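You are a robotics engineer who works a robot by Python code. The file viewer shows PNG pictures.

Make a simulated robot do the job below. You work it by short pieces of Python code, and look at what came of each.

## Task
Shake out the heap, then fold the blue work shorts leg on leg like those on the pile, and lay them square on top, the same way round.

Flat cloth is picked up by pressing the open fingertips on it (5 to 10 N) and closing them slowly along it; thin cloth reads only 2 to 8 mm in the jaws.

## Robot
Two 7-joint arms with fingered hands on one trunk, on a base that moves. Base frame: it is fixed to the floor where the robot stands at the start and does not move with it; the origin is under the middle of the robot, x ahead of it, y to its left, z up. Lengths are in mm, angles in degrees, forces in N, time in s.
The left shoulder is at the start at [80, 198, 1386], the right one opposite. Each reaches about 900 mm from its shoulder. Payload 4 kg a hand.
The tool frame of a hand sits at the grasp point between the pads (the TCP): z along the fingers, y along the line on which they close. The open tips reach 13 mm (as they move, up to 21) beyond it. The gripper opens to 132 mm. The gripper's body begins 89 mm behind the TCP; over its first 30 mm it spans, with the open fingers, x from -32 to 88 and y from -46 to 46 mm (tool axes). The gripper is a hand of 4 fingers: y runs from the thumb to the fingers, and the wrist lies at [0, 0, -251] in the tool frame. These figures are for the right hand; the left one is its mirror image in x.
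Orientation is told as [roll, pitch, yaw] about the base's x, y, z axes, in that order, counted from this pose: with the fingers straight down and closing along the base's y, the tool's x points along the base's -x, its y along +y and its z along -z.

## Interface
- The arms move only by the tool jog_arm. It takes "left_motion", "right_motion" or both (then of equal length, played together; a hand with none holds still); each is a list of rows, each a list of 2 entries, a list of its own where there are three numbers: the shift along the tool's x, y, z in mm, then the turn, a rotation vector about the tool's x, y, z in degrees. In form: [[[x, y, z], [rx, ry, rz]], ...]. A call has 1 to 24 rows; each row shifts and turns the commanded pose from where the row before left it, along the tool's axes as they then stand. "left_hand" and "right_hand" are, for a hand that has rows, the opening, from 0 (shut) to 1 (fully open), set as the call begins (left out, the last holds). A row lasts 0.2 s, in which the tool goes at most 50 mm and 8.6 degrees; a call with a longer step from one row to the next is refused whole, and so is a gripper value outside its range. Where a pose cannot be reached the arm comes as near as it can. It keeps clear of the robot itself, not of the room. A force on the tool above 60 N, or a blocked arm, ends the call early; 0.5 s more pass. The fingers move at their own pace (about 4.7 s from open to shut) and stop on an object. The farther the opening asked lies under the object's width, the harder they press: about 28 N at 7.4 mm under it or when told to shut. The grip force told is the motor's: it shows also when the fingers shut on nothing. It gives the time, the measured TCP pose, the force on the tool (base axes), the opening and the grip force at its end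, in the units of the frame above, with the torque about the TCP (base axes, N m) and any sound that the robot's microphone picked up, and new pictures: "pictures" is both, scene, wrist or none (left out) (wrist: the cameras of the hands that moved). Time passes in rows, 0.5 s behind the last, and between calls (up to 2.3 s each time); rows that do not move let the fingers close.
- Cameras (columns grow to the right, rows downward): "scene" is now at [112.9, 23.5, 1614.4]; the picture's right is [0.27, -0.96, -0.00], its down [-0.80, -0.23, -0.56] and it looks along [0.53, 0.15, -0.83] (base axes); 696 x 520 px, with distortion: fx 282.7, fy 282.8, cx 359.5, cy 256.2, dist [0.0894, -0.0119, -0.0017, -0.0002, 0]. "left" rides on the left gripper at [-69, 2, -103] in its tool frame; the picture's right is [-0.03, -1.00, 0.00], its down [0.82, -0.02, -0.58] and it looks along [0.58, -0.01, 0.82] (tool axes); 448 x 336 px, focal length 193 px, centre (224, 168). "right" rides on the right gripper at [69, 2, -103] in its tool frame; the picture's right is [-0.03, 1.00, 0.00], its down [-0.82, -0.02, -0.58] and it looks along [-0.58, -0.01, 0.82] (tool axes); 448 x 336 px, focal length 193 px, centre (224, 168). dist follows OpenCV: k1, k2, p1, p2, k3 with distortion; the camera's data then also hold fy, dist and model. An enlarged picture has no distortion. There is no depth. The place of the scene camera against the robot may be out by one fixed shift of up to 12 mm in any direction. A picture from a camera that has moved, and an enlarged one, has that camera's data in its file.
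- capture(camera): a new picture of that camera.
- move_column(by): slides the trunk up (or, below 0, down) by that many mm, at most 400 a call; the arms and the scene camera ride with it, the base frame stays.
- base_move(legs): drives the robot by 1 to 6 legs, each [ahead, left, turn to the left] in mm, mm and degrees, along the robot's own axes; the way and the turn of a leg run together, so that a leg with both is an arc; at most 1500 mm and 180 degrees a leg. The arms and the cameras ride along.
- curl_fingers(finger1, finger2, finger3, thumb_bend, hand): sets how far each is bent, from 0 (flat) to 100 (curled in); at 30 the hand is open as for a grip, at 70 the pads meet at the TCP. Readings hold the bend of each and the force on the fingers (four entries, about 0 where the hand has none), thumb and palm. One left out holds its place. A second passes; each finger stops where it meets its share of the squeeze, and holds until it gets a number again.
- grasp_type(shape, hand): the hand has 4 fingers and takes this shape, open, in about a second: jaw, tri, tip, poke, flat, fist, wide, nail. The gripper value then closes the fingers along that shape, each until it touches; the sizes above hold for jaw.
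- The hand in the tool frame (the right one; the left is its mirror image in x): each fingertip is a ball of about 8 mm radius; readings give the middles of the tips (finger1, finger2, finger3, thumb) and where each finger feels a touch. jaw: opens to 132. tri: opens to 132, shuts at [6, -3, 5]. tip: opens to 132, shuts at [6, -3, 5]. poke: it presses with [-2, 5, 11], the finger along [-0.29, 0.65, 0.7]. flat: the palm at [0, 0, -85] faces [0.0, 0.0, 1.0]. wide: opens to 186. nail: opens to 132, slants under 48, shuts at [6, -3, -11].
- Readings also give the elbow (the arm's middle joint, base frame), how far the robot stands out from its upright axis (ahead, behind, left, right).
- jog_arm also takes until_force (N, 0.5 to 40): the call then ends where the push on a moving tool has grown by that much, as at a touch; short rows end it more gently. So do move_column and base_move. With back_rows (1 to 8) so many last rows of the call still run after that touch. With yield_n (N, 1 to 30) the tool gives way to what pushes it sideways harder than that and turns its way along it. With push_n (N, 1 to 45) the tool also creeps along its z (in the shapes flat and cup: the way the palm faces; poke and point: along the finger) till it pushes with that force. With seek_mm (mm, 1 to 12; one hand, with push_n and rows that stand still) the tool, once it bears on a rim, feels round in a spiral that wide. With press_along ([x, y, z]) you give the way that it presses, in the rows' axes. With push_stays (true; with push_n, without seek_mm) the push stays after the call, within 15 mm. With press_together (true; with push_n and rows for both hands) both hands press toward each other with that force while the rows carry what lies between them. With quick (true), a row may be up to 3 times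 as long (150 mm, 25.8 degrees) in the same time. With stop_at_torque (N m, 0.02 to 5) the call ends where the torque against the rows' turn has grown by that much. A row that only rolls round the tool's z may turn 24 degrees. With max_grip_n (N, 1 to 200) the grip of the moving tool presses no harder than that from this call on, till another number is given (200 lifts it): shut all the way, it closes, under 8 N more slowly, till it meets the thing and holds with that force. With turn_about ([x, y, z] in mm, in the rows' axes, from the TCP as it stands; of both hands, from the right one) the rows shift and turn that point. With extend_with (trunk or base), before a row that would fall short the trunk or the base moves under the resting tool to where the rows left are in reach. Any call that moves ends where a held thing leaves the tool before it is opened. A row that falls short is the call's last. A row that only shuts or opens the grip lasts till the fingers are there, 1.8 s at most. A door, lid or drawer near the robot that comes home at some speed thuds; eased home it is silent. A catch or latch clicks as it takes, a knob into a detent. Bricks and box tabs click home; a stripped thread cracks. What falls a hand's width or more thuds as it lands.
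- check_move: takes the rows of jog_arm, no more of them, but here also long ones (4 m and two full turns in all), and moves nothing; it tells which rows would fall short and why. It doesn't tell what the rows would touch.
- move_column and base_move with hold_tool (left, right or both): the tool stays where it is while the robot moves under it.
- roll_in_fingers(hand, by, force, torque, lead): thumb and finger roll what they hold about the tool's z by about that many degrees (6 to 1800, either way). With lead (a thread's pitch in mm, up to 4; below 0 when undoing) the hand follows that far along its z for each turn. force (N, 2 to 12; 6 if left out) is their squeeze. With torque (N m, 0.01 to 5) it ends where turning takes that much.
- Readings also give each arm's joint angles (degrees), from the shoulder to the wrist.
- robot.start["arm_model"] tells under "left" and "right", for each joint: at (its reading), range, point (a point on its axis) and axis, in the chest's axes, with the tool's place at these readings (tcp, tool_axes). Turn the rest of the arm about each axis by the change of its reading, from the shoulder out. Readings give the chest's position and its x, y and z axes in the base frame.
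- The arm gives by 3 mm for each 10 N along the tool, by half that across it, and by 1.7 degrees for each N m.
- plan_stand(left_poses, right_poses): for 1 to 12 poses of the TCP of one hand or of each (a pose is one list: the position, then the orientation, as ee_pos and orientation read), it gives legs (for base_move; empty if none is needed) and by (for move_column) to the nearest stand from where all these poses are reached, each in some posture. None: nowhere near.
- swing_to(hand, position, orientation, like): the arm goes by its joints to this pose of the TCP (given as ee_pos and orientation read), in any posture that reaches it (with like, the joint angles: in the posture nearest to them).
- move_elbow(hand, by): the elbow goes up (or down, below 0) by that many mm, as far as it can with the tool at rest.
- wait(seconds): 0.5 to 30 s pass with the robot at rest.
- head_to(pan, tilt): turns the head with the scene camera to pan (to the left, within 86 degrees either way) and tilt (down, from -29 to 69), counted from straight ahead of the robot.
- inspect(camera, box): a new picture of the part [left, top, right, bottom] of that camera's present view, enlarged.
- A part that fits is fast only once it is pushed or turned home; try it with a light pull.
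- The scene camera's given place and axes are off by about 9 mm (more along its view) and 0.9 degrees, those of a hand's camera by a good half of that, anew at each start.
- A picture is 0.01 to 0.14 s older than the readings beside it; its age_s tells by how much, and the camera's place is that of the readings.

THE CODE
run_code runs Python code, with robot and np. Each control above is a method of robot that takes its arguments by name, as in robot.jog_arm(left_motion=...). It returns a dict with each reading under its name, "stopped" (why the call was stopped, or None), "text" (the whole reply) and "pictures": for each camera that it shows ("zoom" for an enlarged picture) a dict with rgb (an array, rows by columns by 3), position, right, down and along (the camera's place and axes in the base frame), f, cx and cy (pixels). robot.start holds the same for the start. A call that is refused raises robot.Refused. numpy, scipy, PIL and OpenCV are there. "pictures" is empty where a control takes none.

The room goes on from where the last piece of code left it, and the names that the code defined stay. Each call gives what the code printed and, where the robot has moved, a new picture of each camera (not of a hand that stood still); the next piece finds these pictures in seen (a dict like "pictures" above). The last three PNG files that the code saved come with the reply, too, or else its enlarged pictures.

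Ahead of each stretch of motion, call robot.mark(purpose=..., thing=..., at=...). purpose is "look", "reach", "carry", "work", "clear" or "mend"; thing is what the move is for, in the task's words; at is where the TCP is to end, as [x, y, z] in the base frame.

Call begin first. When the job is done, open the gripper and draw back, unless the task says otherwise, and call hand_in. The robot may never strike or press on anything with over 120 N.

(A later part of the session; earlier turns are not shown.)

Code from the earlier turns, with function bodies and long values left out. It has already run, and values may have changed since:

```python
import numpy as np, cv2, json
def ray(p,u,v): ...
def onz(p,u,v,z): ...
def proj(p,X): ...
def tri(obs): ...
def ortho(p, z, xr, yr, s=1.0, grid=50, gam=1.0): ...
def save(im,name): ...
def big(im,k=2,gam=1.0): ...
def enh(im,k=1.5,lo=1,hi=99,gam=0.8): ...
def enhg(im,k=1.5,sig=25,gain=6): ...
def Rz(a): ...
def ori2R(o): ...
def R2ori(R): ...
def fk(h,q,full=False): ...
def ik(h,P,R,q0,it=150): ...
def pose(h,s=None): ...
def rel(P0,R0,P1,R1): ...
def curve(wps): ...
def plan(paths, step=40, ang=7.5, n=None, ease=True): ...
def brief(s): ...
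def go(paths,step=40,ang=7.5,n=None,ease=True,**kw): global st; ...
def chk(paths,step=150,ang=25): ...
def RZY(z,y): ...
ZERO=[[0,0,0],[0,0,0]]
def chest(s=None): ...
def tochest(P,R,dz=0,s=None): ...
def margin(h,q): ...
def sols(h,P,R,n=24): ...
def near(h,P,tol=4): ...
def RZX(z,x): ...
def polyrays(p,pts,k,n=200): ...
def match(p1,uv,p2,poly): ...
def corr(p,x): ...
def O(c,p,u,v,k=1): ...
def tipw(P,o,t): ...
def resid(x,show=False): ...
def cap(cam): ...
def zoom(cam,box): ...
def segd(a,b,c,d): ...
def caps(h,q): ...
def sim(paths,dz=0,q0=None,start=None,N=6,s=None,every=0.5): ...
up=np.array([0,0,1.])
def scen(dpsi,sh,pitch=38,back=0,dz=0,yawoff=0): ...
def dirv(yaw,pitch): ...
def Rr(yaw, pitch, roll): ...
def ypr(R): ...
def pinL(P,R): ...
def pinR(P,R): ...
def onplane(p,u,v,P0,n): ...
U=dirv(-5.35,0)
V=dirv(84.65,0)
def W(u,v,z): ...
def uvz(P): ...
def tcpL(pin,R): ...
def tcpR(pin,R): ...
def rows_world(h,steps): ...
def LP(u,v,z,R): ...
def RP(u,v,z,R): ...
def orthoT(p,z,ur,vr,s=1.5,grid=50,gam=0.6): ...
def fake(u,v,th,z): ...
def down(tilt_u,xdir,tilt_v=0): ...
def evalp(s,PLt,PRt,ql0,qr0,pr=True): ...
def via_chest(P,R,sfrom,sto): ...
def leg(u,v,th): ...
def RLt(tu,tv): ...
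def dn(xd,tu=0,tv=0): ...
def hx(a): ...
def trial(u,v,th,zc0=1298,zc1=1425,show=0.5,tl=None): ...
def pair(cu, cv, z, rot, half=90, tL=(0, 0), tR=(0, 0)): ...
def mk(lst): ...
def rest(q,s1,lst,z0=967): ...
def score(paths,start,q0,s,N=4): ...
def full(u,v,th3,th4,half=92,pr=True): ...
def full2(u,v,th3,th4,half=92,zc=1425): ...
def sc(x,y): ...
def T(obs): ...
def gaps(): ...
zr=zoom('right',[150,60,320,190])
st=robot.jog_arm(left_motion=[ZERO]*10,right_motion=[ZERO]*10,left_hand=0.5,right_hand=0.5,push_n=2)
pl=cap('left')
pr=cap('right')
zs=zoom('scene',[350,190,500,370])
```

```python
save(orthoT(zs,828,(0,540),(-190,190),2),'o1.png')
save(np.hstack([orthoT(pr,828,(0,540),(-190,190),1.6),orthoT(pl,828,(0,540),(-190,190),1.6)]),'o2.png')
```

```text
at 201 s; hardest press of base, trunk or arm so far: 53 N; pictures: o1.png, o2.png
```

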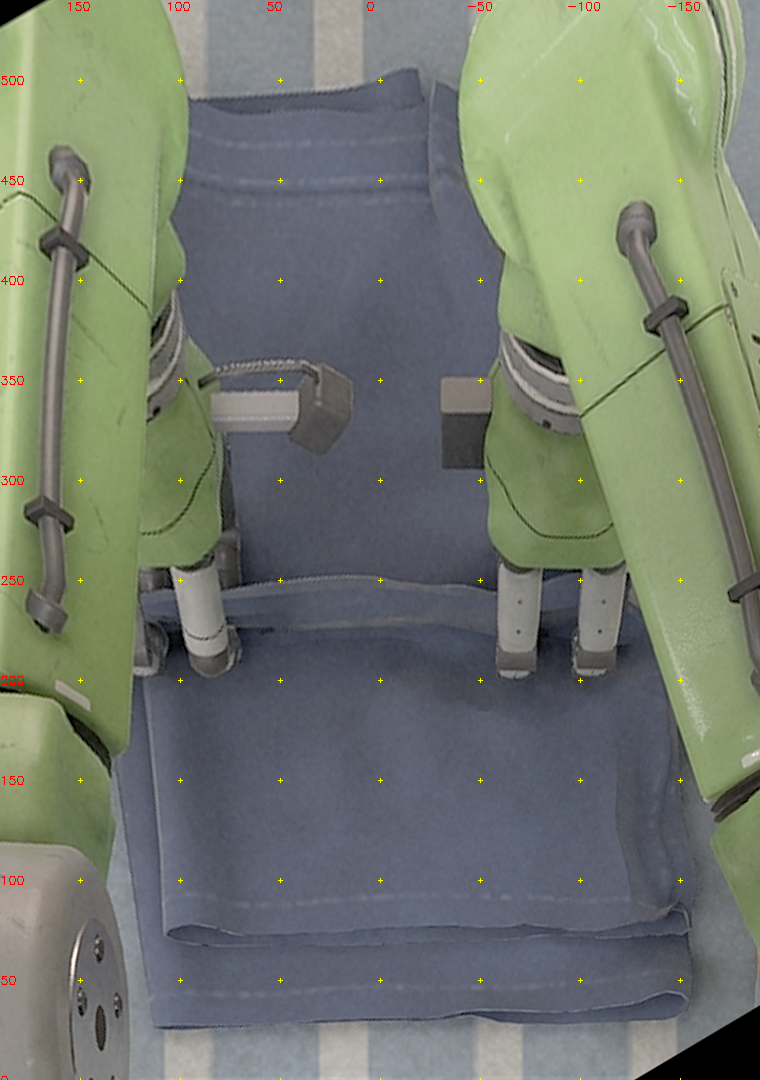

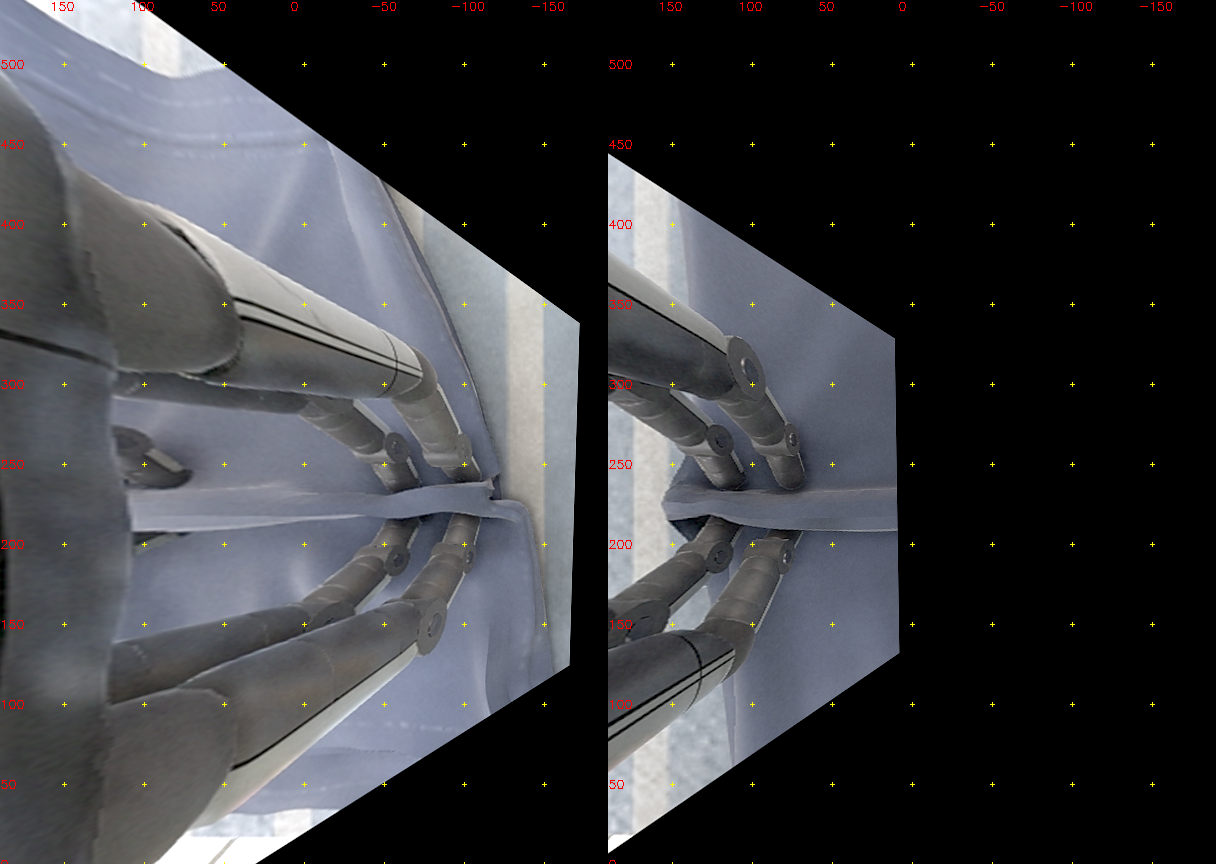

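```python
def lift(h,dz): P,R=pose(h);return (P+up*dz,R)
optX={'left':[lift('left',50),(W(160,55,895),dn(hx(35),3)),(W(125,5,845),dn(hx(0))),(W(88,5,839),dn(hx(0)))],
      'right':[lift('right',50),(W(320,-30,900),dn(hx(215),14,6)),(W(385,25,852),dn(hx(180),22,0)),(W(408,25,845),dn(hx(180),22,0))]}
optY={'left':[lift('left',50),(W(320,75,900),dn(hx(35),10)),(W(385,50,850),dn(hx(0),16)),(W(408,50,844),dn(hx(0),16))],
      'right':[lift('right',50),(W(165,-50,895),dn(hx(215),4,0)),(W(125,-20,845),dn(hx(180),0,0)),(W(88,-20,839),dn(hx(180),0,0))]}
print('X');sim(optX,every=1);print('Y');q=sim(optY,every=1)
```

```text
X
0.00  l [-18, 17, 57, 16, 35, -109, 38] el[288, 130, -172] r [-8, 0, 51, 53, 48, -131, -110] el[231, -177, -246] gap 36 cam-wr low 895
1.00  l [-18, 16, 65, 14, 39, -117, 42] el[286, 131, -151] r [-8, -1, 60, 51, 55, -141, -103] el[236, -177, -224] gap 36 cam-wr low 945
2.00  l [-23, -9, 80, 33, 44, -126, -2] el[212, 141, -186] r [-10, 12, 51, 45, 37, -113, -64] el[275, -165, -210] gap 32 fore-fore low 954
2.33  l [-26, -11, 79, 35, 44, -126, -11] el[203, 138, -195] r [-12, 19, 44, 41, 29, -104, -55] el[294, -153, -203] gap 3 fore-fore low 942
2.50  l [-27, -11, 77, 36, 44, -125, -16] el[200, 135, -200] r [-13, 23, 40, 38, 25, -99, -50] el[304, -146, -199] gap -14 fore-fore low 930
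2.67  l [-28, -11, 75, 37, 43, -124, -21] el[198, 133, -206] r [-14, 27, 36, 35, 21, -94, -44] el[313, -139, -195] gap -30 fore-fore low 918
2.83  l [-29, -11, 73, 38, 43, -124, -26] el[196, 132, -211] r [-15, 31, 31, 32, 17, -90, -39] el[322, -132, -189] gap -43 fore-fore low 909
3.00  l [-30, -11, 72, 39, 43, -124, -31] el[193, 132, -215] r [-16, 34, 28, 30, 14, -87, -33] el[329, -128, -185] gap -48 fore-fore low 903
3.17  l [-30, -13, 73, 40, 43, -124, -31] el[187, 134, -216] r [-15, 36, 26, 28, 13, -86, -33] el[334, -127, -180] gap -44 fore-fore low 901
3.33  l [-31, -15, 74, 41, 43, -124, -31] el[182, 136, -218] r [-15, 39, 24, 27, 13, -84, -34] el[340, -127, -176] gap -39 fore-fore low 900
3.50  l [-31, -17, 75, 42, 43, -124, -31] el[177, 139, -219] r [-15, 41, 22, 26, 12, -83, -34] el[345, -126, -171] gap -34 fore-fore low 898
3.67  l [-31, -18, 75, 43, 43, -124, -30] el[171, 142, -220] r [-15, 43, 21, 25, 12, -81, -35] el[349, -126, -167] gap -30 fore-fore low 897
3.83  l [-31, -20, 76, 44, 43, -124, -30] el[166, 144, -221] r [-15, 44, 19, 24, 12, -81, -35] el[352, -126, -165] gap -25 fore-fore low 897
4.00  l [-31, -22, 77, 45, 44, -125, -30] el[161, 147, -222] r [-15, 44, 19, 24, 11, -80, -35] el[353, -127, -164] gap -20 fore-fore low 896
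Y
0.00  l [-18, 17, 57, 16, 35, -109, 38] el[288, 130, -172] r [-8, 0, 51, 53, 48, -131, -110] el[231, -177, -246] gap 36 cam-wr low 895
1.00  l [-18, 16, 65, 14, 39, -117, 42] el[286, 131, -151] r [-8, -1, 60, 51, 55, -141, -103] el[236, -177, -224] gap 36 cam-wr low 945
2.00  l [-19, 35, 40, 22, 32, -105, -17] el[332, 109, -146] r [-17, -20, 77, 52, 48, -135, -44] el[179, -168, -218] gap 19 fore-fore low 954
2.17  l [-20, 39, 34, 22, 30, -101, -24] el[340, 104, -142] r [-18, -20, 78, 51, 48, -135, -37] el[177, -166, -216] gap 9 fore-fore low 950
2.33  l [-20, 44, 28, 21, 28, -97, -31] el[348, 98, -139] r [-19, -21, 78, 50, 47, -133, -31] el[175, -164, -217] gap -1 fore-fore low 942
2.50  l [-21, 49, 20, 20, 25, -91, -39] el[357, 92, -134] r [-20, -21, 78, 49, 46, -131, -25] el[174, -163, -219] gap -9 fore-fore low 930
2.67  l [-21, 56, 11, 19, 23, -85, -47] el[366, 87, -126] r [-21, -21, 77, 48, 45, -129, -20] el[172, -162, -221] gap -15 fore-fore low 918
2.83  l [-21, 65, -1, 17, 20, -78, -55] el[376, 81, -112] r [-22, -21, 77, 46, 44, -127, -14] el[171, -161, -222] gap -14 fore-fore low 909
3.00  l [-21, 72, -12, 19, 18, -73, -62] el[379, 80, -106] ERR2 r [-22, -22, 77, 46, 44, -126, -9] el[168, -161, -221] gap -11 fore-fore low 904
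3.17  l [-21, 77, -15, 13, 16, -68, -64] el[385, 78, -86] ERR7 r [-23, -23, 78, 46, 44, -126, -8] el[163, -162, -222] gap -3 fore-fore low 902
3.33  l [-21, 77, -15, 13, 16, -67, -65] el[385, 79, -86] ERR11 r [-23, -24, 78, 47, 44, -126, -8] el[159, -163, -223] gap 0 fore-fore low 901
3.50  l [-21, 77, -15, 13, 16, -66, -65] el[385, 79, -87] ERR15 r [-24, -26, 79, 48, 44, -126, -7] el[154, -165, -224] gap 3 fore-fore low 900
3.67  l [-21, 77, -15, 13, 16, -66, -65] el[385, 79, -87] ERR18 r [-24, -27, 79, 49, 44, -126, -7] el[149, -166, -225] gap 6 fore-fore low 899
3.83  l [-21, 77, -15, 13, 16, -66, -65] el[385, 79, -87] ERR20 r [-25, -29, 80, 50, 44, -125, -6] el[144, -167, -225] gap 8 fore-fore low 898
4.00  l [-21, 77, -15, 13, 16, -66, -65] el[385, 79, -87] ERR21 r [-26, -30, 80, 51, 44, -125, -6] el[140, -169, -225] gap 10 fore-fore low 898
at 201 s; hardest press of base, trunk or arm so far: 53 N; pictures: none, as the robot has not moved
```

```python
RL=dn(hx(0));RR=dn(hx(180))
p1={'left':[lift('left',48),(W(200,85,893),dn(hx(45))),(W(176,72,872),dn(hx(4))),(W(172,70,844),RL)],
    'right':[lift('right',48),(W(200,-100,893),dn(hx(225))),(W(176,-106,872),dn(hx(184))),(W(172,-106,844),RR)]}
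p2={'left':[(W(115,70,839),RL),(W(180,95,880),RL),(W(233,113,846),RL),(W(255,113,838),RL)],'right':[(W(115,-106,839),RR),(W(180,-102,880),RR),(W(233,-98,846),dn(hx(190))),(W(255,-95,838),dn(hx(190)))]}
q=sim({h:p1[h]+p2[h] for h in p1},every=1)
```

```text
0.00  l [-18, 17, 57, 16, 35, -109, 38] el[288, 130, -172] r [-8, 0, 51, 53, 48, -131, -110] el[231, -177, -246] gap 36 cam-wr low 895
1.00  l [-18, 16, 65, 14, 39, -117, 42] el[286, 131, -152] r [-8, -1, 59, 51, 54, -140, -103] el[236, -177, -225] gap 36 cam-wr low 943
2.00  l [-19, 7, 70, 24, 44, -125, 3] el[261, 135, -170] r [-7, -13, 74, 47, 53, -139, -59] el[206, -181, -213] gap 69 fore-fore low 952
3.00  l [-21, 0, 67, 34, 45, -127, -35] el[238, 137, -198] r [-8, -22, 80, 46, 48, -132, -23] el[178, -184, -213] gap 62 fore-fore low 931
4.00  l [-21, 0, 63, 37, 43, -123, -41] el[233, 138, -212] r [-8, -22, 76, 47, 45, -127, -22] el[172, -184, -224] gap 60 fore-fore low 903
4.67  l [-22, -13, 70, 43, 44, -125, -39] el[194, 152, -224] r [-11, -33, 80, 54, 45, -127, -20] el[133, -187, -228] BODY gap 59 fore-fore low 899
4.83  l [-22, -16, 72, 45, 44, -126, -39] el[184, 155, -226] r [-11, -36, 81, 56, 45, -126, -19] el[124, -189, -228] BODY gap 59 fore-fore low 898
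5.00  l [-22, -17, 72, 46, 44, -126, -39] el[181, 157, -227] r [-12, -37, 81, 57, 45, -126, -19] el[120, -189, -229] BODY gap 60 fore-fore low 898
6.00  l [-18, 1, 67, 35, 47, -129, -41] el[243, 145, -196] r [-8, -21, 82, 44, 49, -133, -18] el[183, -183, -207] gap 81 fore-fore low 939
7.00  l [-16, 19, 48, 29, 40, -118, -50] el[294, 137, -191] r [-6, -4, 65, 39, 44, -125, -35] el[231, -181, -216] gap 95 fore-fore low 905
8.00  l [-15, 28, 40, 25, 37, -113, -52] el[316, 131, -181] r [-6, 3, 59, 36, 42, -122, -38] el[253, -181, -213] gap 92 fore-fore low 897
at 201 s; hardest press of base, trunk or arm so far: 53 N; pictures: none, as the robot has not moved
```

```python
RLs=dn(hx(0),-18);RRs=dn(hx(180),-18)
p1={'left':[lift('left',46),(W(200,85,893),dn(hx(45),-8)),(W(170,72,876),dn(hx(4),-16)),(W(164,70,851),RLs)],
    'right':[lift('right',46),(W(200,-100,893),dn(hx(225),-8)),(W(170,-106,876),dn(hx(184),-16)),(W(164,-106,851),RRs)]}
p2={'left':[(W(107,70,845),RLs)],'right':[(W(107,-106,845),RRs)]}
q=sim({h:p1[h]+p2[h] for h in p1},every=1)
```

```text
0.00  l [-18, 17, 57, 16, 35, -109, 38] el[288, 130, -172] r [-8, 0, 51, 53, 48, -131, -110] el[231, -177, -246] gap 36 cam-wr low 895
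1.00  l [-18, 16, 65, 15, 39, -117, 42] el[286, 131, -153] r [-8, -1, 59, 51, 54, -140, -104] el[236, -177, -226] gap 36 cam-wr low 941
2.00  l [-18, 19, 62, 14, 48, -131, 7] el[294, 125, -147] r [-6, -5, 75, 33, 60, -145, -56] el[234, -182, -190] gap 69 cam-wr low 951
3.00  l [-20, 21, 56, 16, 56, -141, -26] el[297, 118, -158] r [-5, -5, 83, 17, 61, -142, -18] el[234, -184, -167] gap 62 fore-fore low 931
4.00  l [-20, 23, 50, 18, 55, -139, -32] el[301, 116, -170] r [-5, -4, 79, 17, 59, -139, -16] el[238, -184, -176] gap 60 fore-fore low 905
5.00  l [-21, 3, 68, 22, 58, -143, -27] el[246, 134, -188] r [-7, -22, 91, 23, 60, -139, -14] el[184, -184, -183] gap 60 fore-fore low 899
at 201 s; hardest press of base, trunk or arm so far: 53 N; pictures: none, as the robot has not moved
```

```python
robot.mark(purpose='mend',thing='blue work shorts (smooth the upper leg)',at=W(164,-106,846).round().tolist())
go(p1,step=24,ang=8,left_hand=0.3,right_hand=0.3);gaps()
pl=cap('left'); pr=cap('right');zs=zoom('scene',[350,190,500,370])
save(np.hstack([enh(pl['rgb'],2),enh(pr['rgb'],2)]),'z1.png');save(enh(zs['rgb'],1.5),'z0.png')
```

```text
t 204.7 stopped None chest z 1298.0 base [130.0, -62.1, 9.3]
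left [633.2, 54.1, 849.6] [-0.4, -18.4, 175.1] F [0.5, -0.1, -0.8] w 40.3 grip 0.1 [0.1, 0.0, 0.1, 0.0, 0.1, 0.0] q [-20.3, 22.6, 48.5, 19.6, 55.3, -139.8, -30.1]
right [617.9, -121.5, 849.3] [-0.1, 18.4, -5.3] F [0.6, 1.3, -0.1] w 38.1 grip 0.1 [0.0, 0.0, 0.1, 0.0, 0.1, 0.1] q [-4.8, -4.0, 77.9, 17.5, 59.6, -139.3, -16.0]
["left joints allow a turn about the tool's z of: [160.0, -210.0]", "right joints allow a turn about the tool's z of: [190.0, -170.0]", 'hardest press of base, trunk or arm so far: 53 N', 'stops so far: 3']
left [[-18.5, 27.9, 4.4], [18.4, 28.7, 5.3], [17.7, -27.1, 5.5], [-18.4, -28.0, 5.0]] 55.9 55.8 [163.8  69.7 849.6]
right [[18.5, 27.7, 5.6], [-17.6, 28.1, 5.0], [-18.2, -26.6, 5.3], [19.3, -27.5, 6.0]] 55.2 54.7 [ 165.  -106.6  849.3]
at 205 s; hardest press of base, trunk or arm so far: 53 N; pictures: scene, right, left, z1.png, z0.png
```

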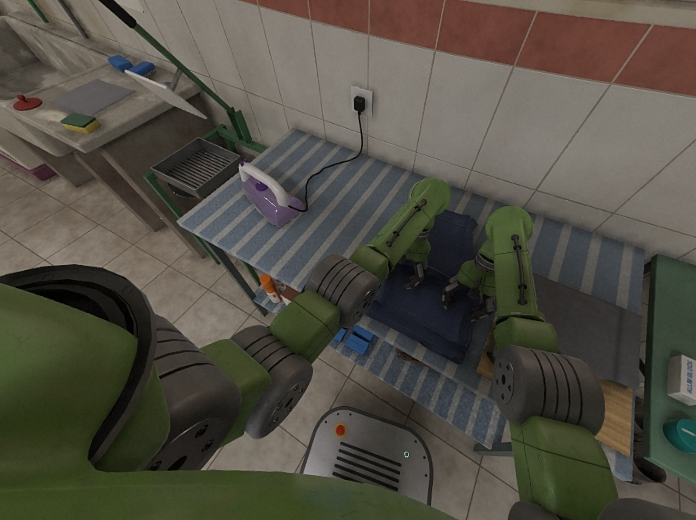

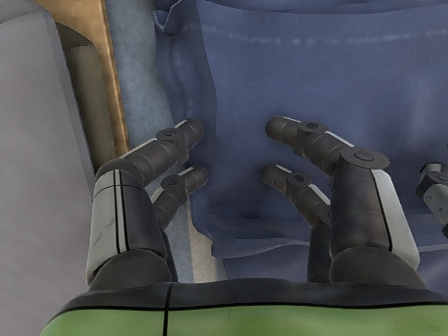

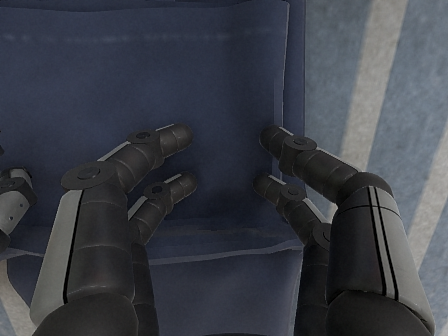

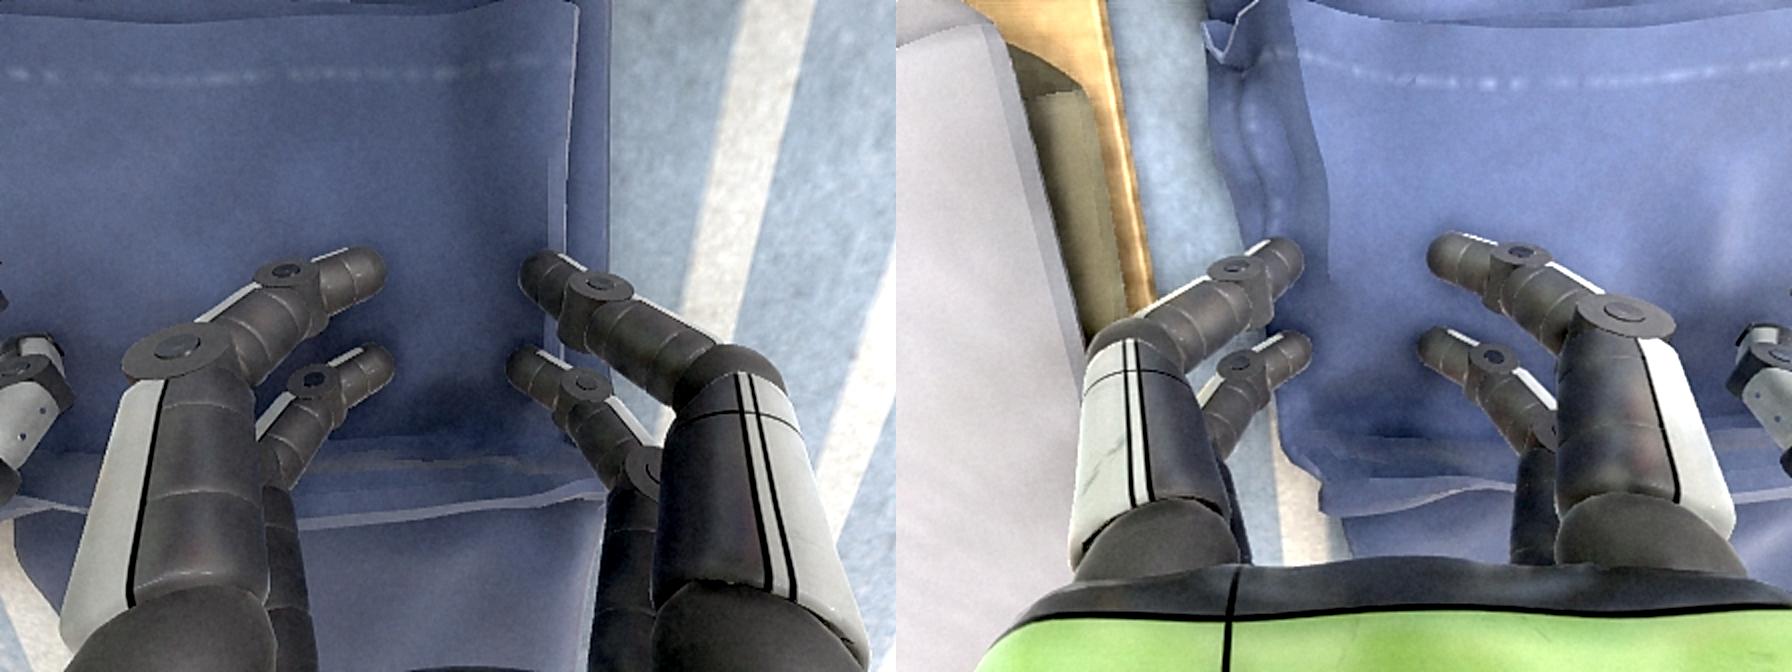

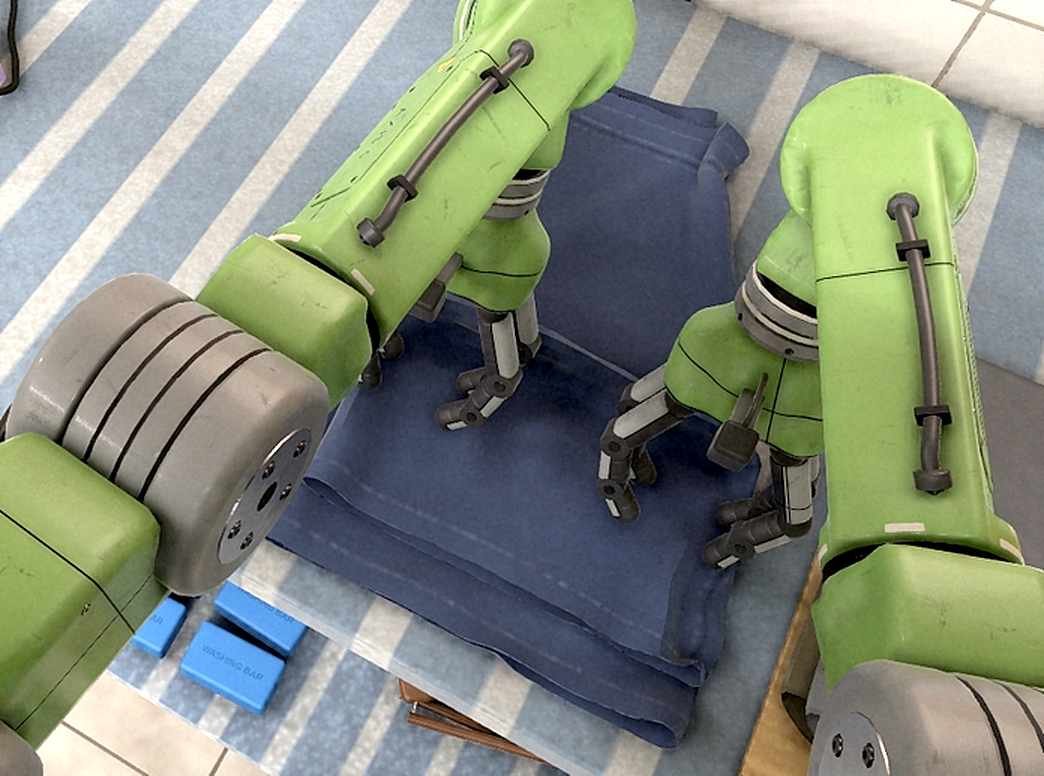

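```python
def wrows(h,steps):
    R=pose(h)[1];return [[(R.T@(a*U+b*V+c*up)).tolist(),[0,0,0]] for a,b,c in steps]
robot.mark(purpose='mend',thing='blue work shorts (smooth the upper leg)',at=W(110,-103,844).round().tolist())
st=robot.jog_arm(left_motion=wrows('left',[(0,0,-6)]),right_motion=wrows('right',[(0,3,-6)]));print(st['left_ft_force'],st['right_ft_force'])
stp=[(0,0,0)]+[(-9,0,0)]*6
st=robot.jog_arm(left_motion=wrows('left',stp),right_motion=wrows('right',stp),push_n=3.5);brief(st);gaps()
pl=cap('left'); pr=cap('right');zs=zoom('scene',[350,190,500,370])
save(np.hstack([enh(pl['rgb'],2),enh(pr['rgb'],2)]),'z1.png');save(enh(zs['rgb'],1.5),'z0.png');save(orthoT(zs,828,(0,540),(-190,190),2),'o1.png')
```

```text
[0.3, 0.9, 0.8] [-1.3, -1.4, 2.4]
t 207.3 stopped None chest z 1298.0 base [130.0, -62.1, 9.3]
left [579.1, 59.4, 843.4] [-0.2, -18.1, 174.8] F [3.5, -0.2, 3.6] w 40.0 grip 0.0 [0.0, 0.0, 0.0, 0.0, 0.1, 0.0] q [-20.8, 3.7, 65.4, 23.7, 58.5, -143.7, -26.8]
right [564.3, -112.9, 845.0] [0.0, 18.1, -5.2] F [-0.8, -0.2, -0.8] w 39.4 grip 0.2 [0.0, 0.0, 0.0, 0.0, 0.0, 0.1] q [-7.7, -20.5, 89.1, 22.9, 59.9, -138.4, -13.7]
["left joints allow a turn about the tool's z of: [160.0, -210.0]", "right joints allow a turn about the tool's z of: [190.0, -180.0]", 'hardest press of base, trunk or arm so far: 53 N', 'stops so far: 3']
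left [[-18.5, 27.9, 4.4], [18.4, 28.7, 5.3], [17.6, -28.1, 6.6], [-18.4, -28.0, 5.0]] 55.9 56.8 [109.5  69.9 843.4]
right [[18.5, 27.7, 5.6], [-17.7, 29.3, 5.5], [-18.2, -28.2, 4.9], [19.3, -27.5, 6.0]] 55.2 57.5 [ 110.8 -103.   845. ]
at 207 s; hardest press of base, trunk or arm so far: 53 N; pictures: scene, right, left, z1.png, z0.png, o1.png
```

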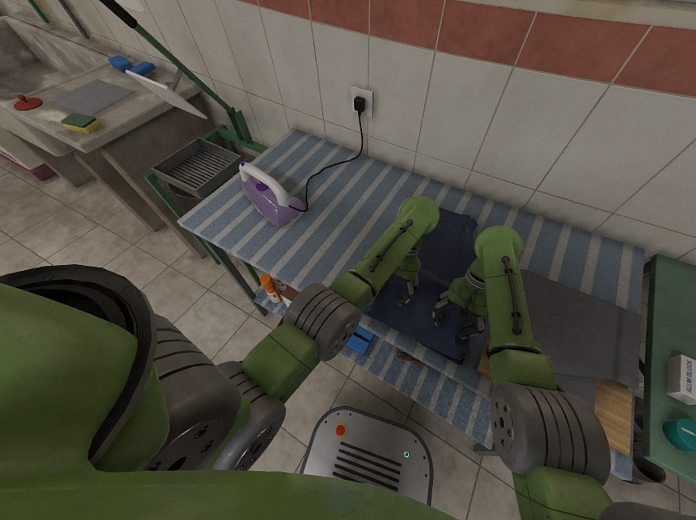

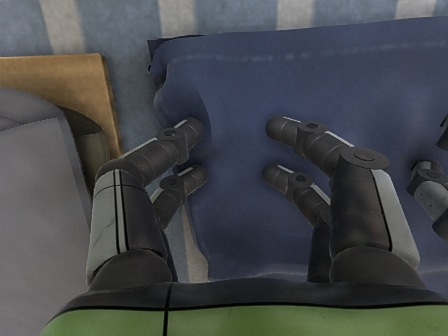

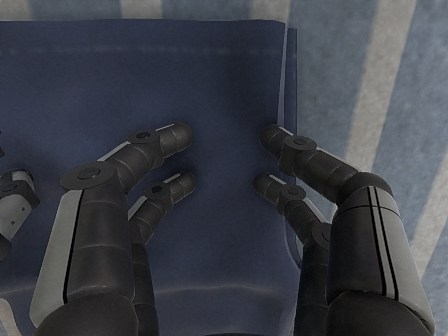

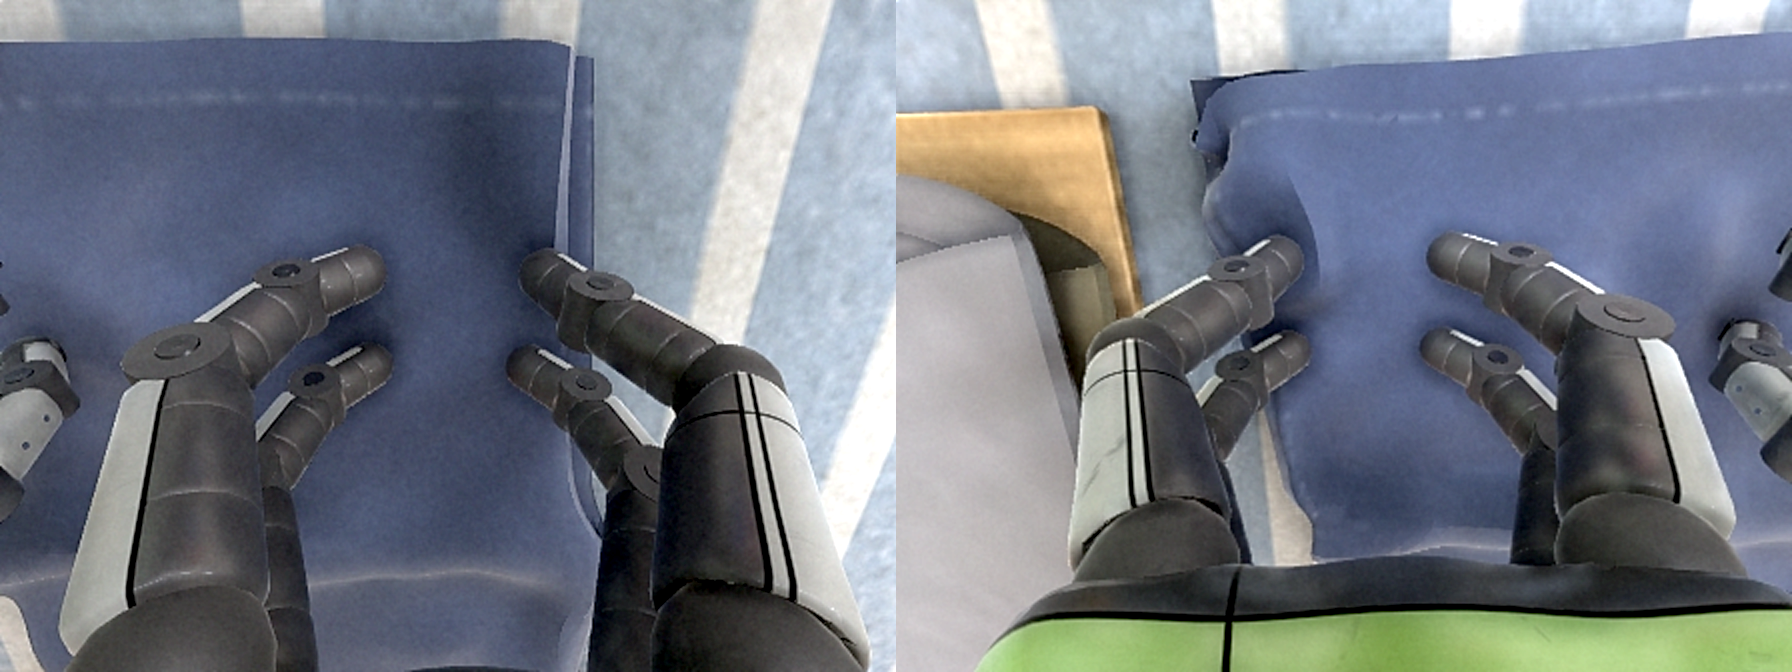

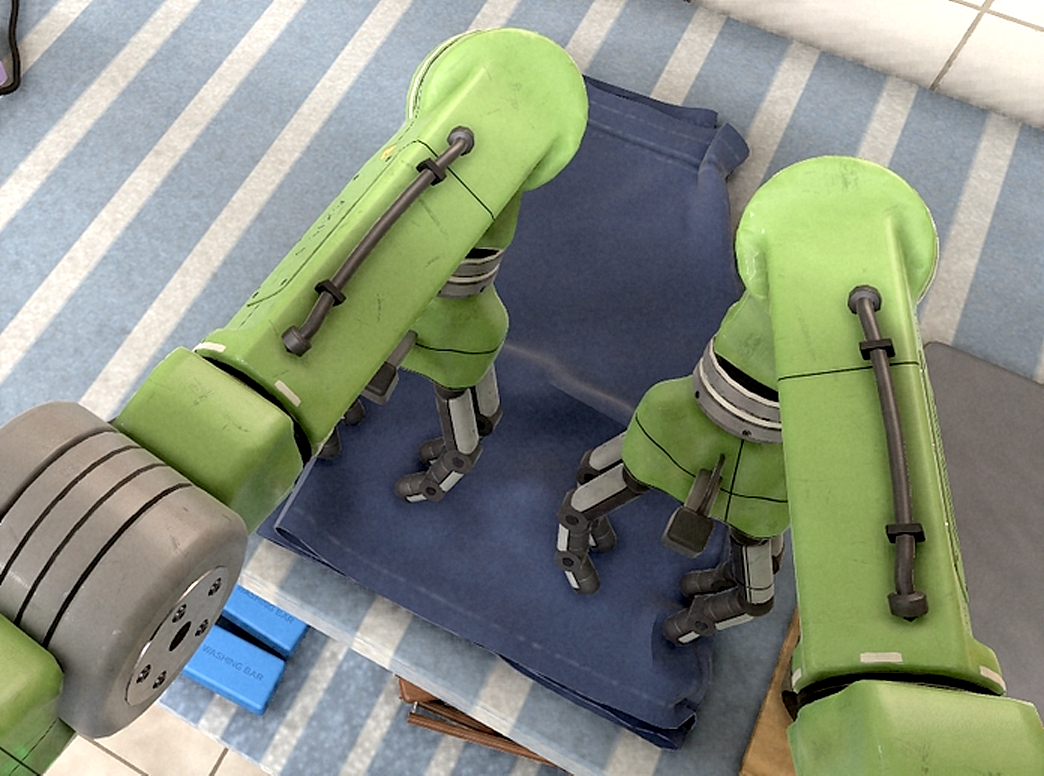

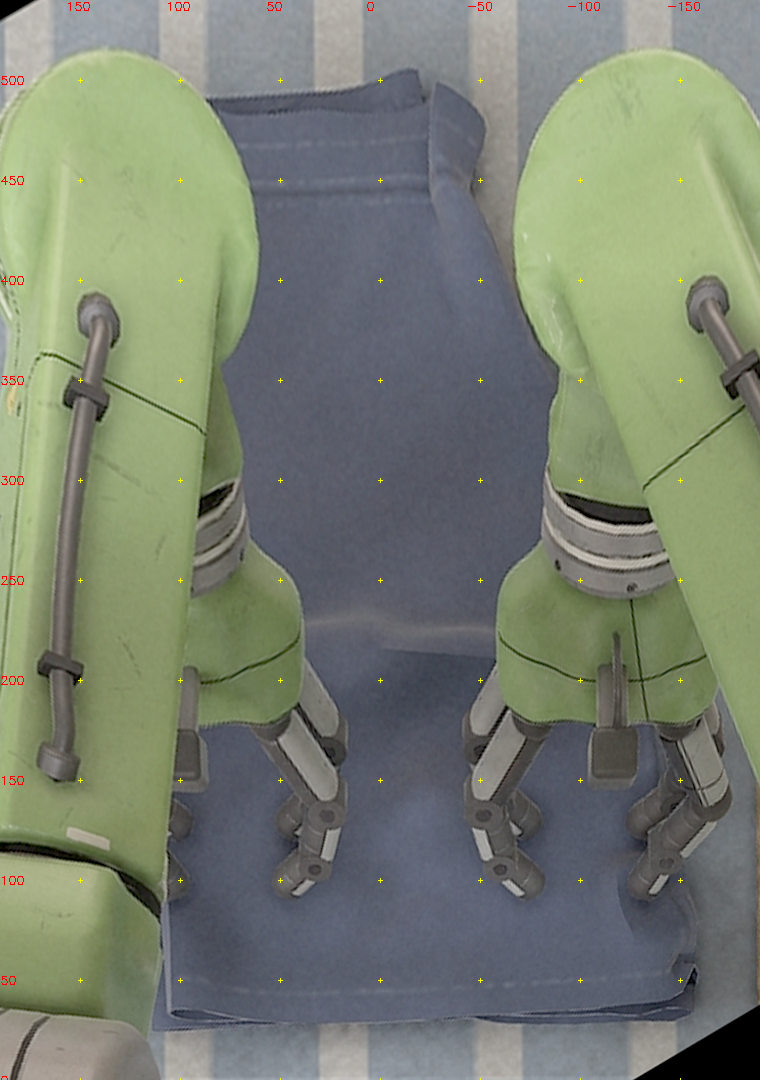

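```python
RLe=dn(hx(0),-16,-2.5);RRe=dn(hx(191),-16,2.5)
p3={'left':[(W(118,72,868),RLs),(W(190,103,878),dn(hx(0),-17,-1)),(W(240,121,853),RLe)],
    'right':[(W(118,-103,868),RRs),(W(190,-103,878),dn(hx(186),-17,1)),(W(240,-101,853),RRe)]}
q=sim(p3,every=1)
robot.mark(purpose='reach',thing='blue work shorts (both edges at the line of the cross fold)',at=W(256,-98,838).round().tolist())
go(p3,step=24,ang=8,left_hand=0.34,right_hand=0.34);gaps()
for h in('left','right'):
    P,R=pose(h);print(h,[uvz(P+R@np.array(t)).round().tolist() for t in st[h+'_fingertips']])
pl=cap('left'); pr=cap('right')
save(np.hstack([enh(pl['rgb'],2),enh(pr['rgb'],2)]),'z1.png')
save(np.hstack([orthoT(pl,826,(150,330),(40,200),3.5),orthoT(pr,826,(150,330),(-180,-20),3.5)]),'z2.png')
```

```text
0.00  l [-21, 4, 65, 24, 58, -144, -27] el[249, 133, -193] r [-8, -20, 89, 23, 60, -138, -14] el[190, -183, -185] gap 56 fore-fore low 897
1.00  l [-20, 6, 68, 20, 61, -147, -25] el[256, 132, -178] r [-7, -19, 92, 20, 62, -142, -11] el[195, -183, -172] gap 59 fore-fore low 921
2.00  l [-16, 30, 44, 18, 56, -141, -34] el[324, 127, -156] r [-4, 2, 76, 16, 62, -142, -21] el[257, -186, -166] gap 98 fore-fore low 932
3.00  l [-14, 57, 7, 18, 45, -123, -49] el[379, 124, -130] r [-2, 18, 55, 19, 57, -135, -34] el[301, -191, -175] gap 127 fore-fore low 908
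t 209.6 stopped None chest z 1296.3 base [130.0, -62.1, 9.3]
left [714.7, 98.9, 850.9] [2.6, -16.2, 174.0] F [0.4, -0.5, -2.2] w 46.5 grip 0.1 [0.1, 0.0, 0.1, 0.0, 0.0, 0.1] q [-13.7, 56.8, 8.7, 17.4, 44.6, -122.8, -48.9]
right [693.2, -123.2, 853.0] [5.7, 15.0, 7.0] F [-1.1, 0.7, -1.0] w 43.7 grip 0.0 [0.1, 0.0, 0.0, 0.0, 0.0, 0.0] q [-1.8, 16.5, 55.4, 20.8, 58.5, -136.5, -32.4]
["left joints allow a turn about the tool's z of: [120.0, -220.0]", "right joints allow a turn about the tool's z of: [210.0, -160.0]", 'hardest press of base, trunk or arm so far: 53 N', 'stops so far: 3']
left [[-18.5, 30.6, 5.2], [17.5, 30.6, 5.0], [18.5, -31.1, 4.9], [-18.2, -30.4, 4.8]] 61.0 61.7 [240.8 121.9 850.9]
right [[17.5, 29.9, 4.3], [-17.6, 29.8, 6.0], [-17.9, -30.9, 5.0], [19.3, -29.8, 6.2]] 59.8 60.7 [ 240.1 -101.3  853. ]
left [[222.0, 91.0, 852.0], [256.0, 91.0, 843.0], [257.0, 153.0, 840.0], [222.0, 152.0, 850.0]]
right [[217.0, -75.0, 856.0], [249.0, -68.0, 846.0], [261.0, -128.0, 841.0], [226.0, -134.0, 849.0]]
at 210 s; hardest press of base, trunk or arm so far: 53 N; pictures: scene, right, left, z1.png, z2.png
```

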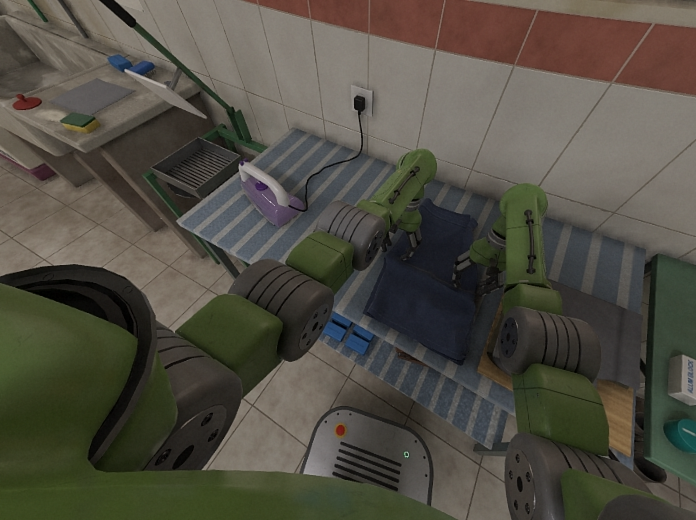

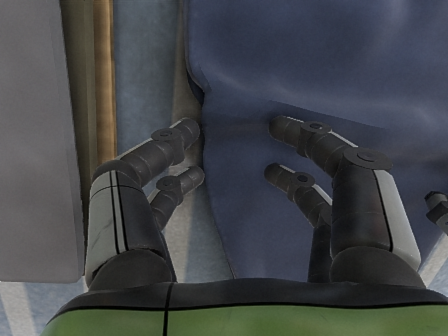

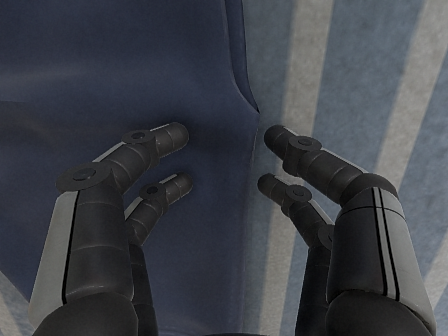

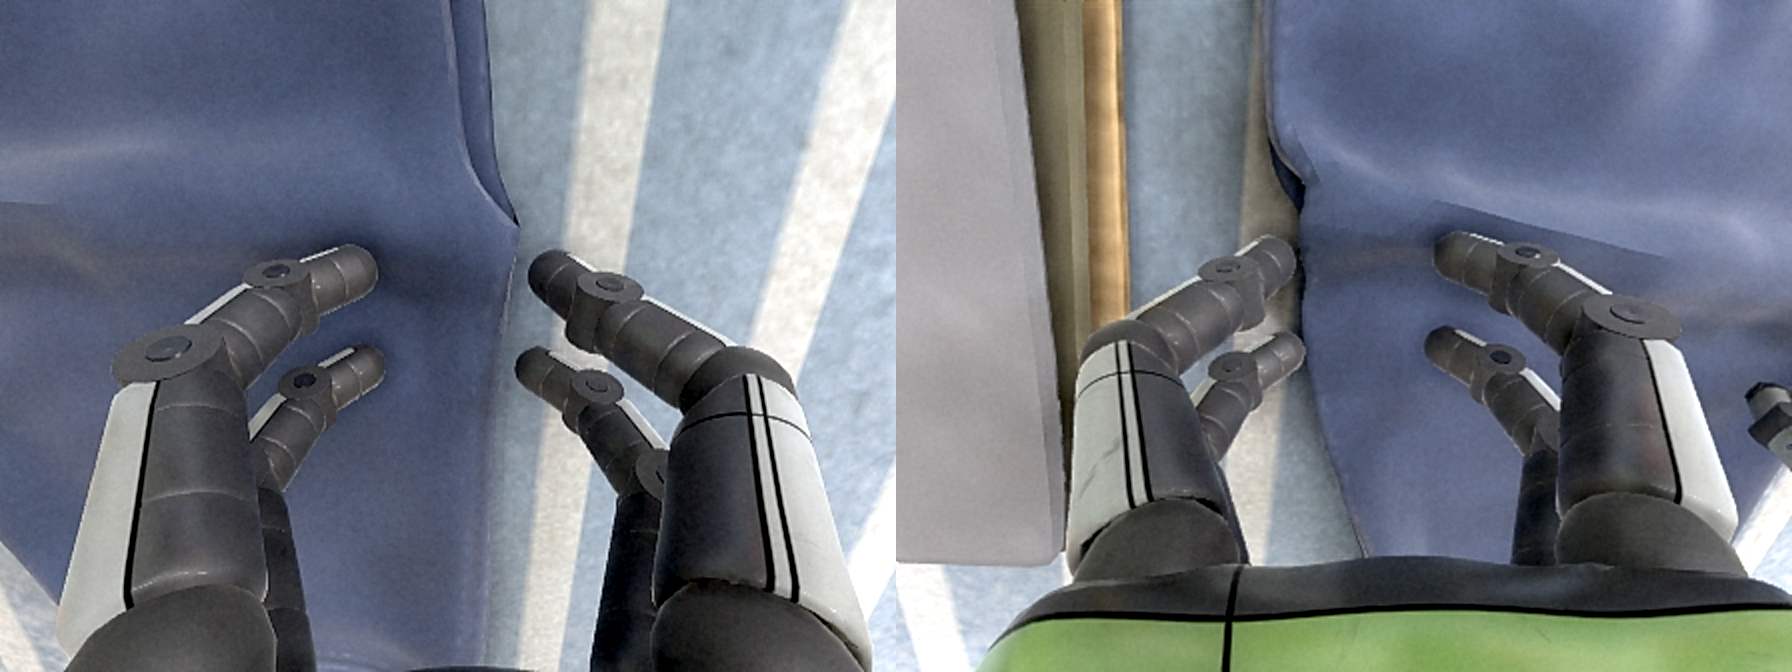

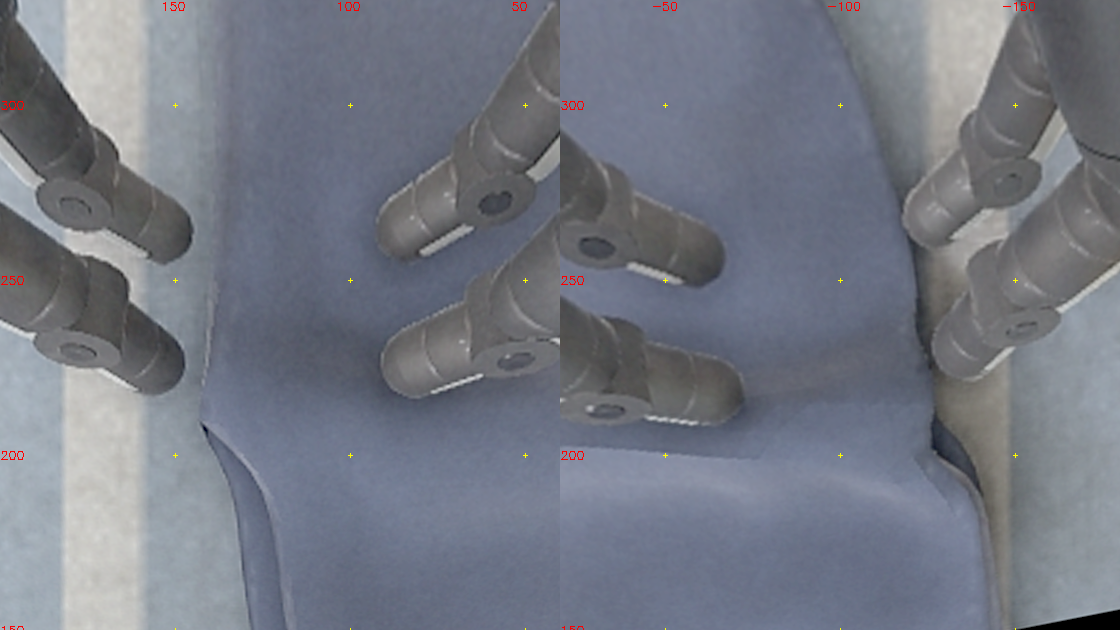

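```python
def byF(h,u,v,z,R): return (W(u,v,z)-R@np.array([18 if h=='left' else -18,0,5.]),R)
go({'left':[byF('left',256.5,122,833.5,dn(hx(0),-13,0))],'right':[byF('right',255,-101,833,dn(hx(191),-14,0))]},step=8)
go({'left':[byF('left',265,121,833,dn(hx(0),-8,0)),byF('left',271,120,832.5,dn(hx(0),0,-2.5))],
    'right':[byF('right',267,-99,833,dn(hx(191),-9,0)),byF('right',274,-96,832.5,dn(hx(191),0.5,2.5))]},step=6,ang=3)
st=robot.jog_arm(left_motion=[ZERO]*3,right_motion=[ZERO]*3,push_n=8);brief(st)
for h in('left','right'):
    P,R=pose(h);print(h,[uvz(P+R@np.array(t)).round(1).tolist() for t in st[h+'_fingertips']])
pl=cap('left'); pr=cap('right');zs=zoom('scene',[350,190,500,370])
save(np.hstack([enh(pl['rgb'],2),enh(pr['rgb'],2)]),'z1.png');save(enh(zs['rgb'],1.5),'z0.png')
save(np.hstack([orthoT(pl,826,(150,330),(40,200),3.5),orthoT(pr,826,(150,330),(-180,-20),3.5)]),'z2.png')
```

```text
t 210.7 stopped None chest z 1296.3 base [130.0, -62.1, 9.3]
left [713.8, 99.1, 842.6] [-0.1, -13.1, 174.6] F [1.2, 0.5, 0.5] w 46.5 grip 0.1 [0.0, 0.0, 0.0, 0.0, 0.0, 0.0] q [-14.7, 46.9, 17.8, 22.2, 43.1, -124.1, -46.9]
right [692.4, -126.4, 842.3] [3.0, 13.8, 6.4] F [-1.5, 0.6, 0.9] w 43.7 grip 0.0 [0.1, 0.1, 0.0, 0.0, 0.0, 0.1] q [-2.7, 14.9, 54.6, 23.4, 54.7, -134.6, -33.0]
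["left joints allow a turn about the tool's z of: [130.0, -220.0]", "right joints allow a turn about the tool's z of: [210.0, -160.0]", 'hardest press of base, trunk or arm so far: 53 N', 'stops so far: 3']
t 212.6 stopped None chest z 1296.3 base [130.0, -62.1, 9.3]
left [726.0, 95.5, 838.1] [2.5, 0.4, 174.7] F [-0.2, 1.5, -0.3] w 45.6 grip 0.1 [0.0, 0.0, 0.0, 0.0, 0.0, 0.0] q [-13.7, 27.8, 30.2, 39.1, 42.9, -119.1, -50.3]
right [708.9, -123.0, 837.9] [2.4, -0.8, 6.0] F [-3.4, 0.0, 3.4] w 43.4 grip 0.1 [0.0, 0.0, 0.1, 0.0, 0.0, 0.0] q [-3.8, 1.7, 57.3, 41.0, 44.5, -122.4, -40.1]
["left joints allow a turn about the tool's z of: [120.0, -230.0]", "right joints allow a turn about the tool's z of: [220.0, -140.0]", 'hardest press of base, trunk or arm so far: 53 N', 'stops so far: 3']
t 213.7 stopped None chest z 1296.4 base [130.0, -62.1, 9.3]
left [726.1, 95.5, 835.2] [2.8, 0.6, 174.7] F [-1.2, 1.1, 9.0] w 45.3 grip 0.0 [0.1, 0.0, 1.3, 0.0, 0.1, 0.0] q [-13.5, 28.2, 29.3, 38.9, 42.6, -117.9, -51.2]
right [708.6, -123.1, 836.9] [2.6, -1.0, 5.9] F [-1.6, -0.3, 6.4] w 44.6 grip 0.1 [0.0, 0.1, 0.0, 0.0, 0.1, 0.0] q [-3.7, 1.9, 56.9, 40.9, 44.4, -121.8, -40.5]
["left joints allow a turn about the tool's z of: [120.0, -230.0]", "right joints allow a turn about the tool's z of: [220.0, -140.0]", 'hardest press of base, trunk or arm so far: 53 N', 'stops so far: 3']
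left [[234.5, 89.1, 832.2], [270.5, 89.6, 832.4], [271.0, 149.0, 828.2], [234.3, 149.7, 828.7]]
right [[232.4, -73.6, 833.7], [266.6, -66.4, 833.7], [279.1, -126.3, 830.8], [242.4, -132.4, 829.0]]
at 214 s; hardest press of base, trunk or arm so far: 53 N; pictures: scene, right, left, z1.png, z0.png, z2.png
```

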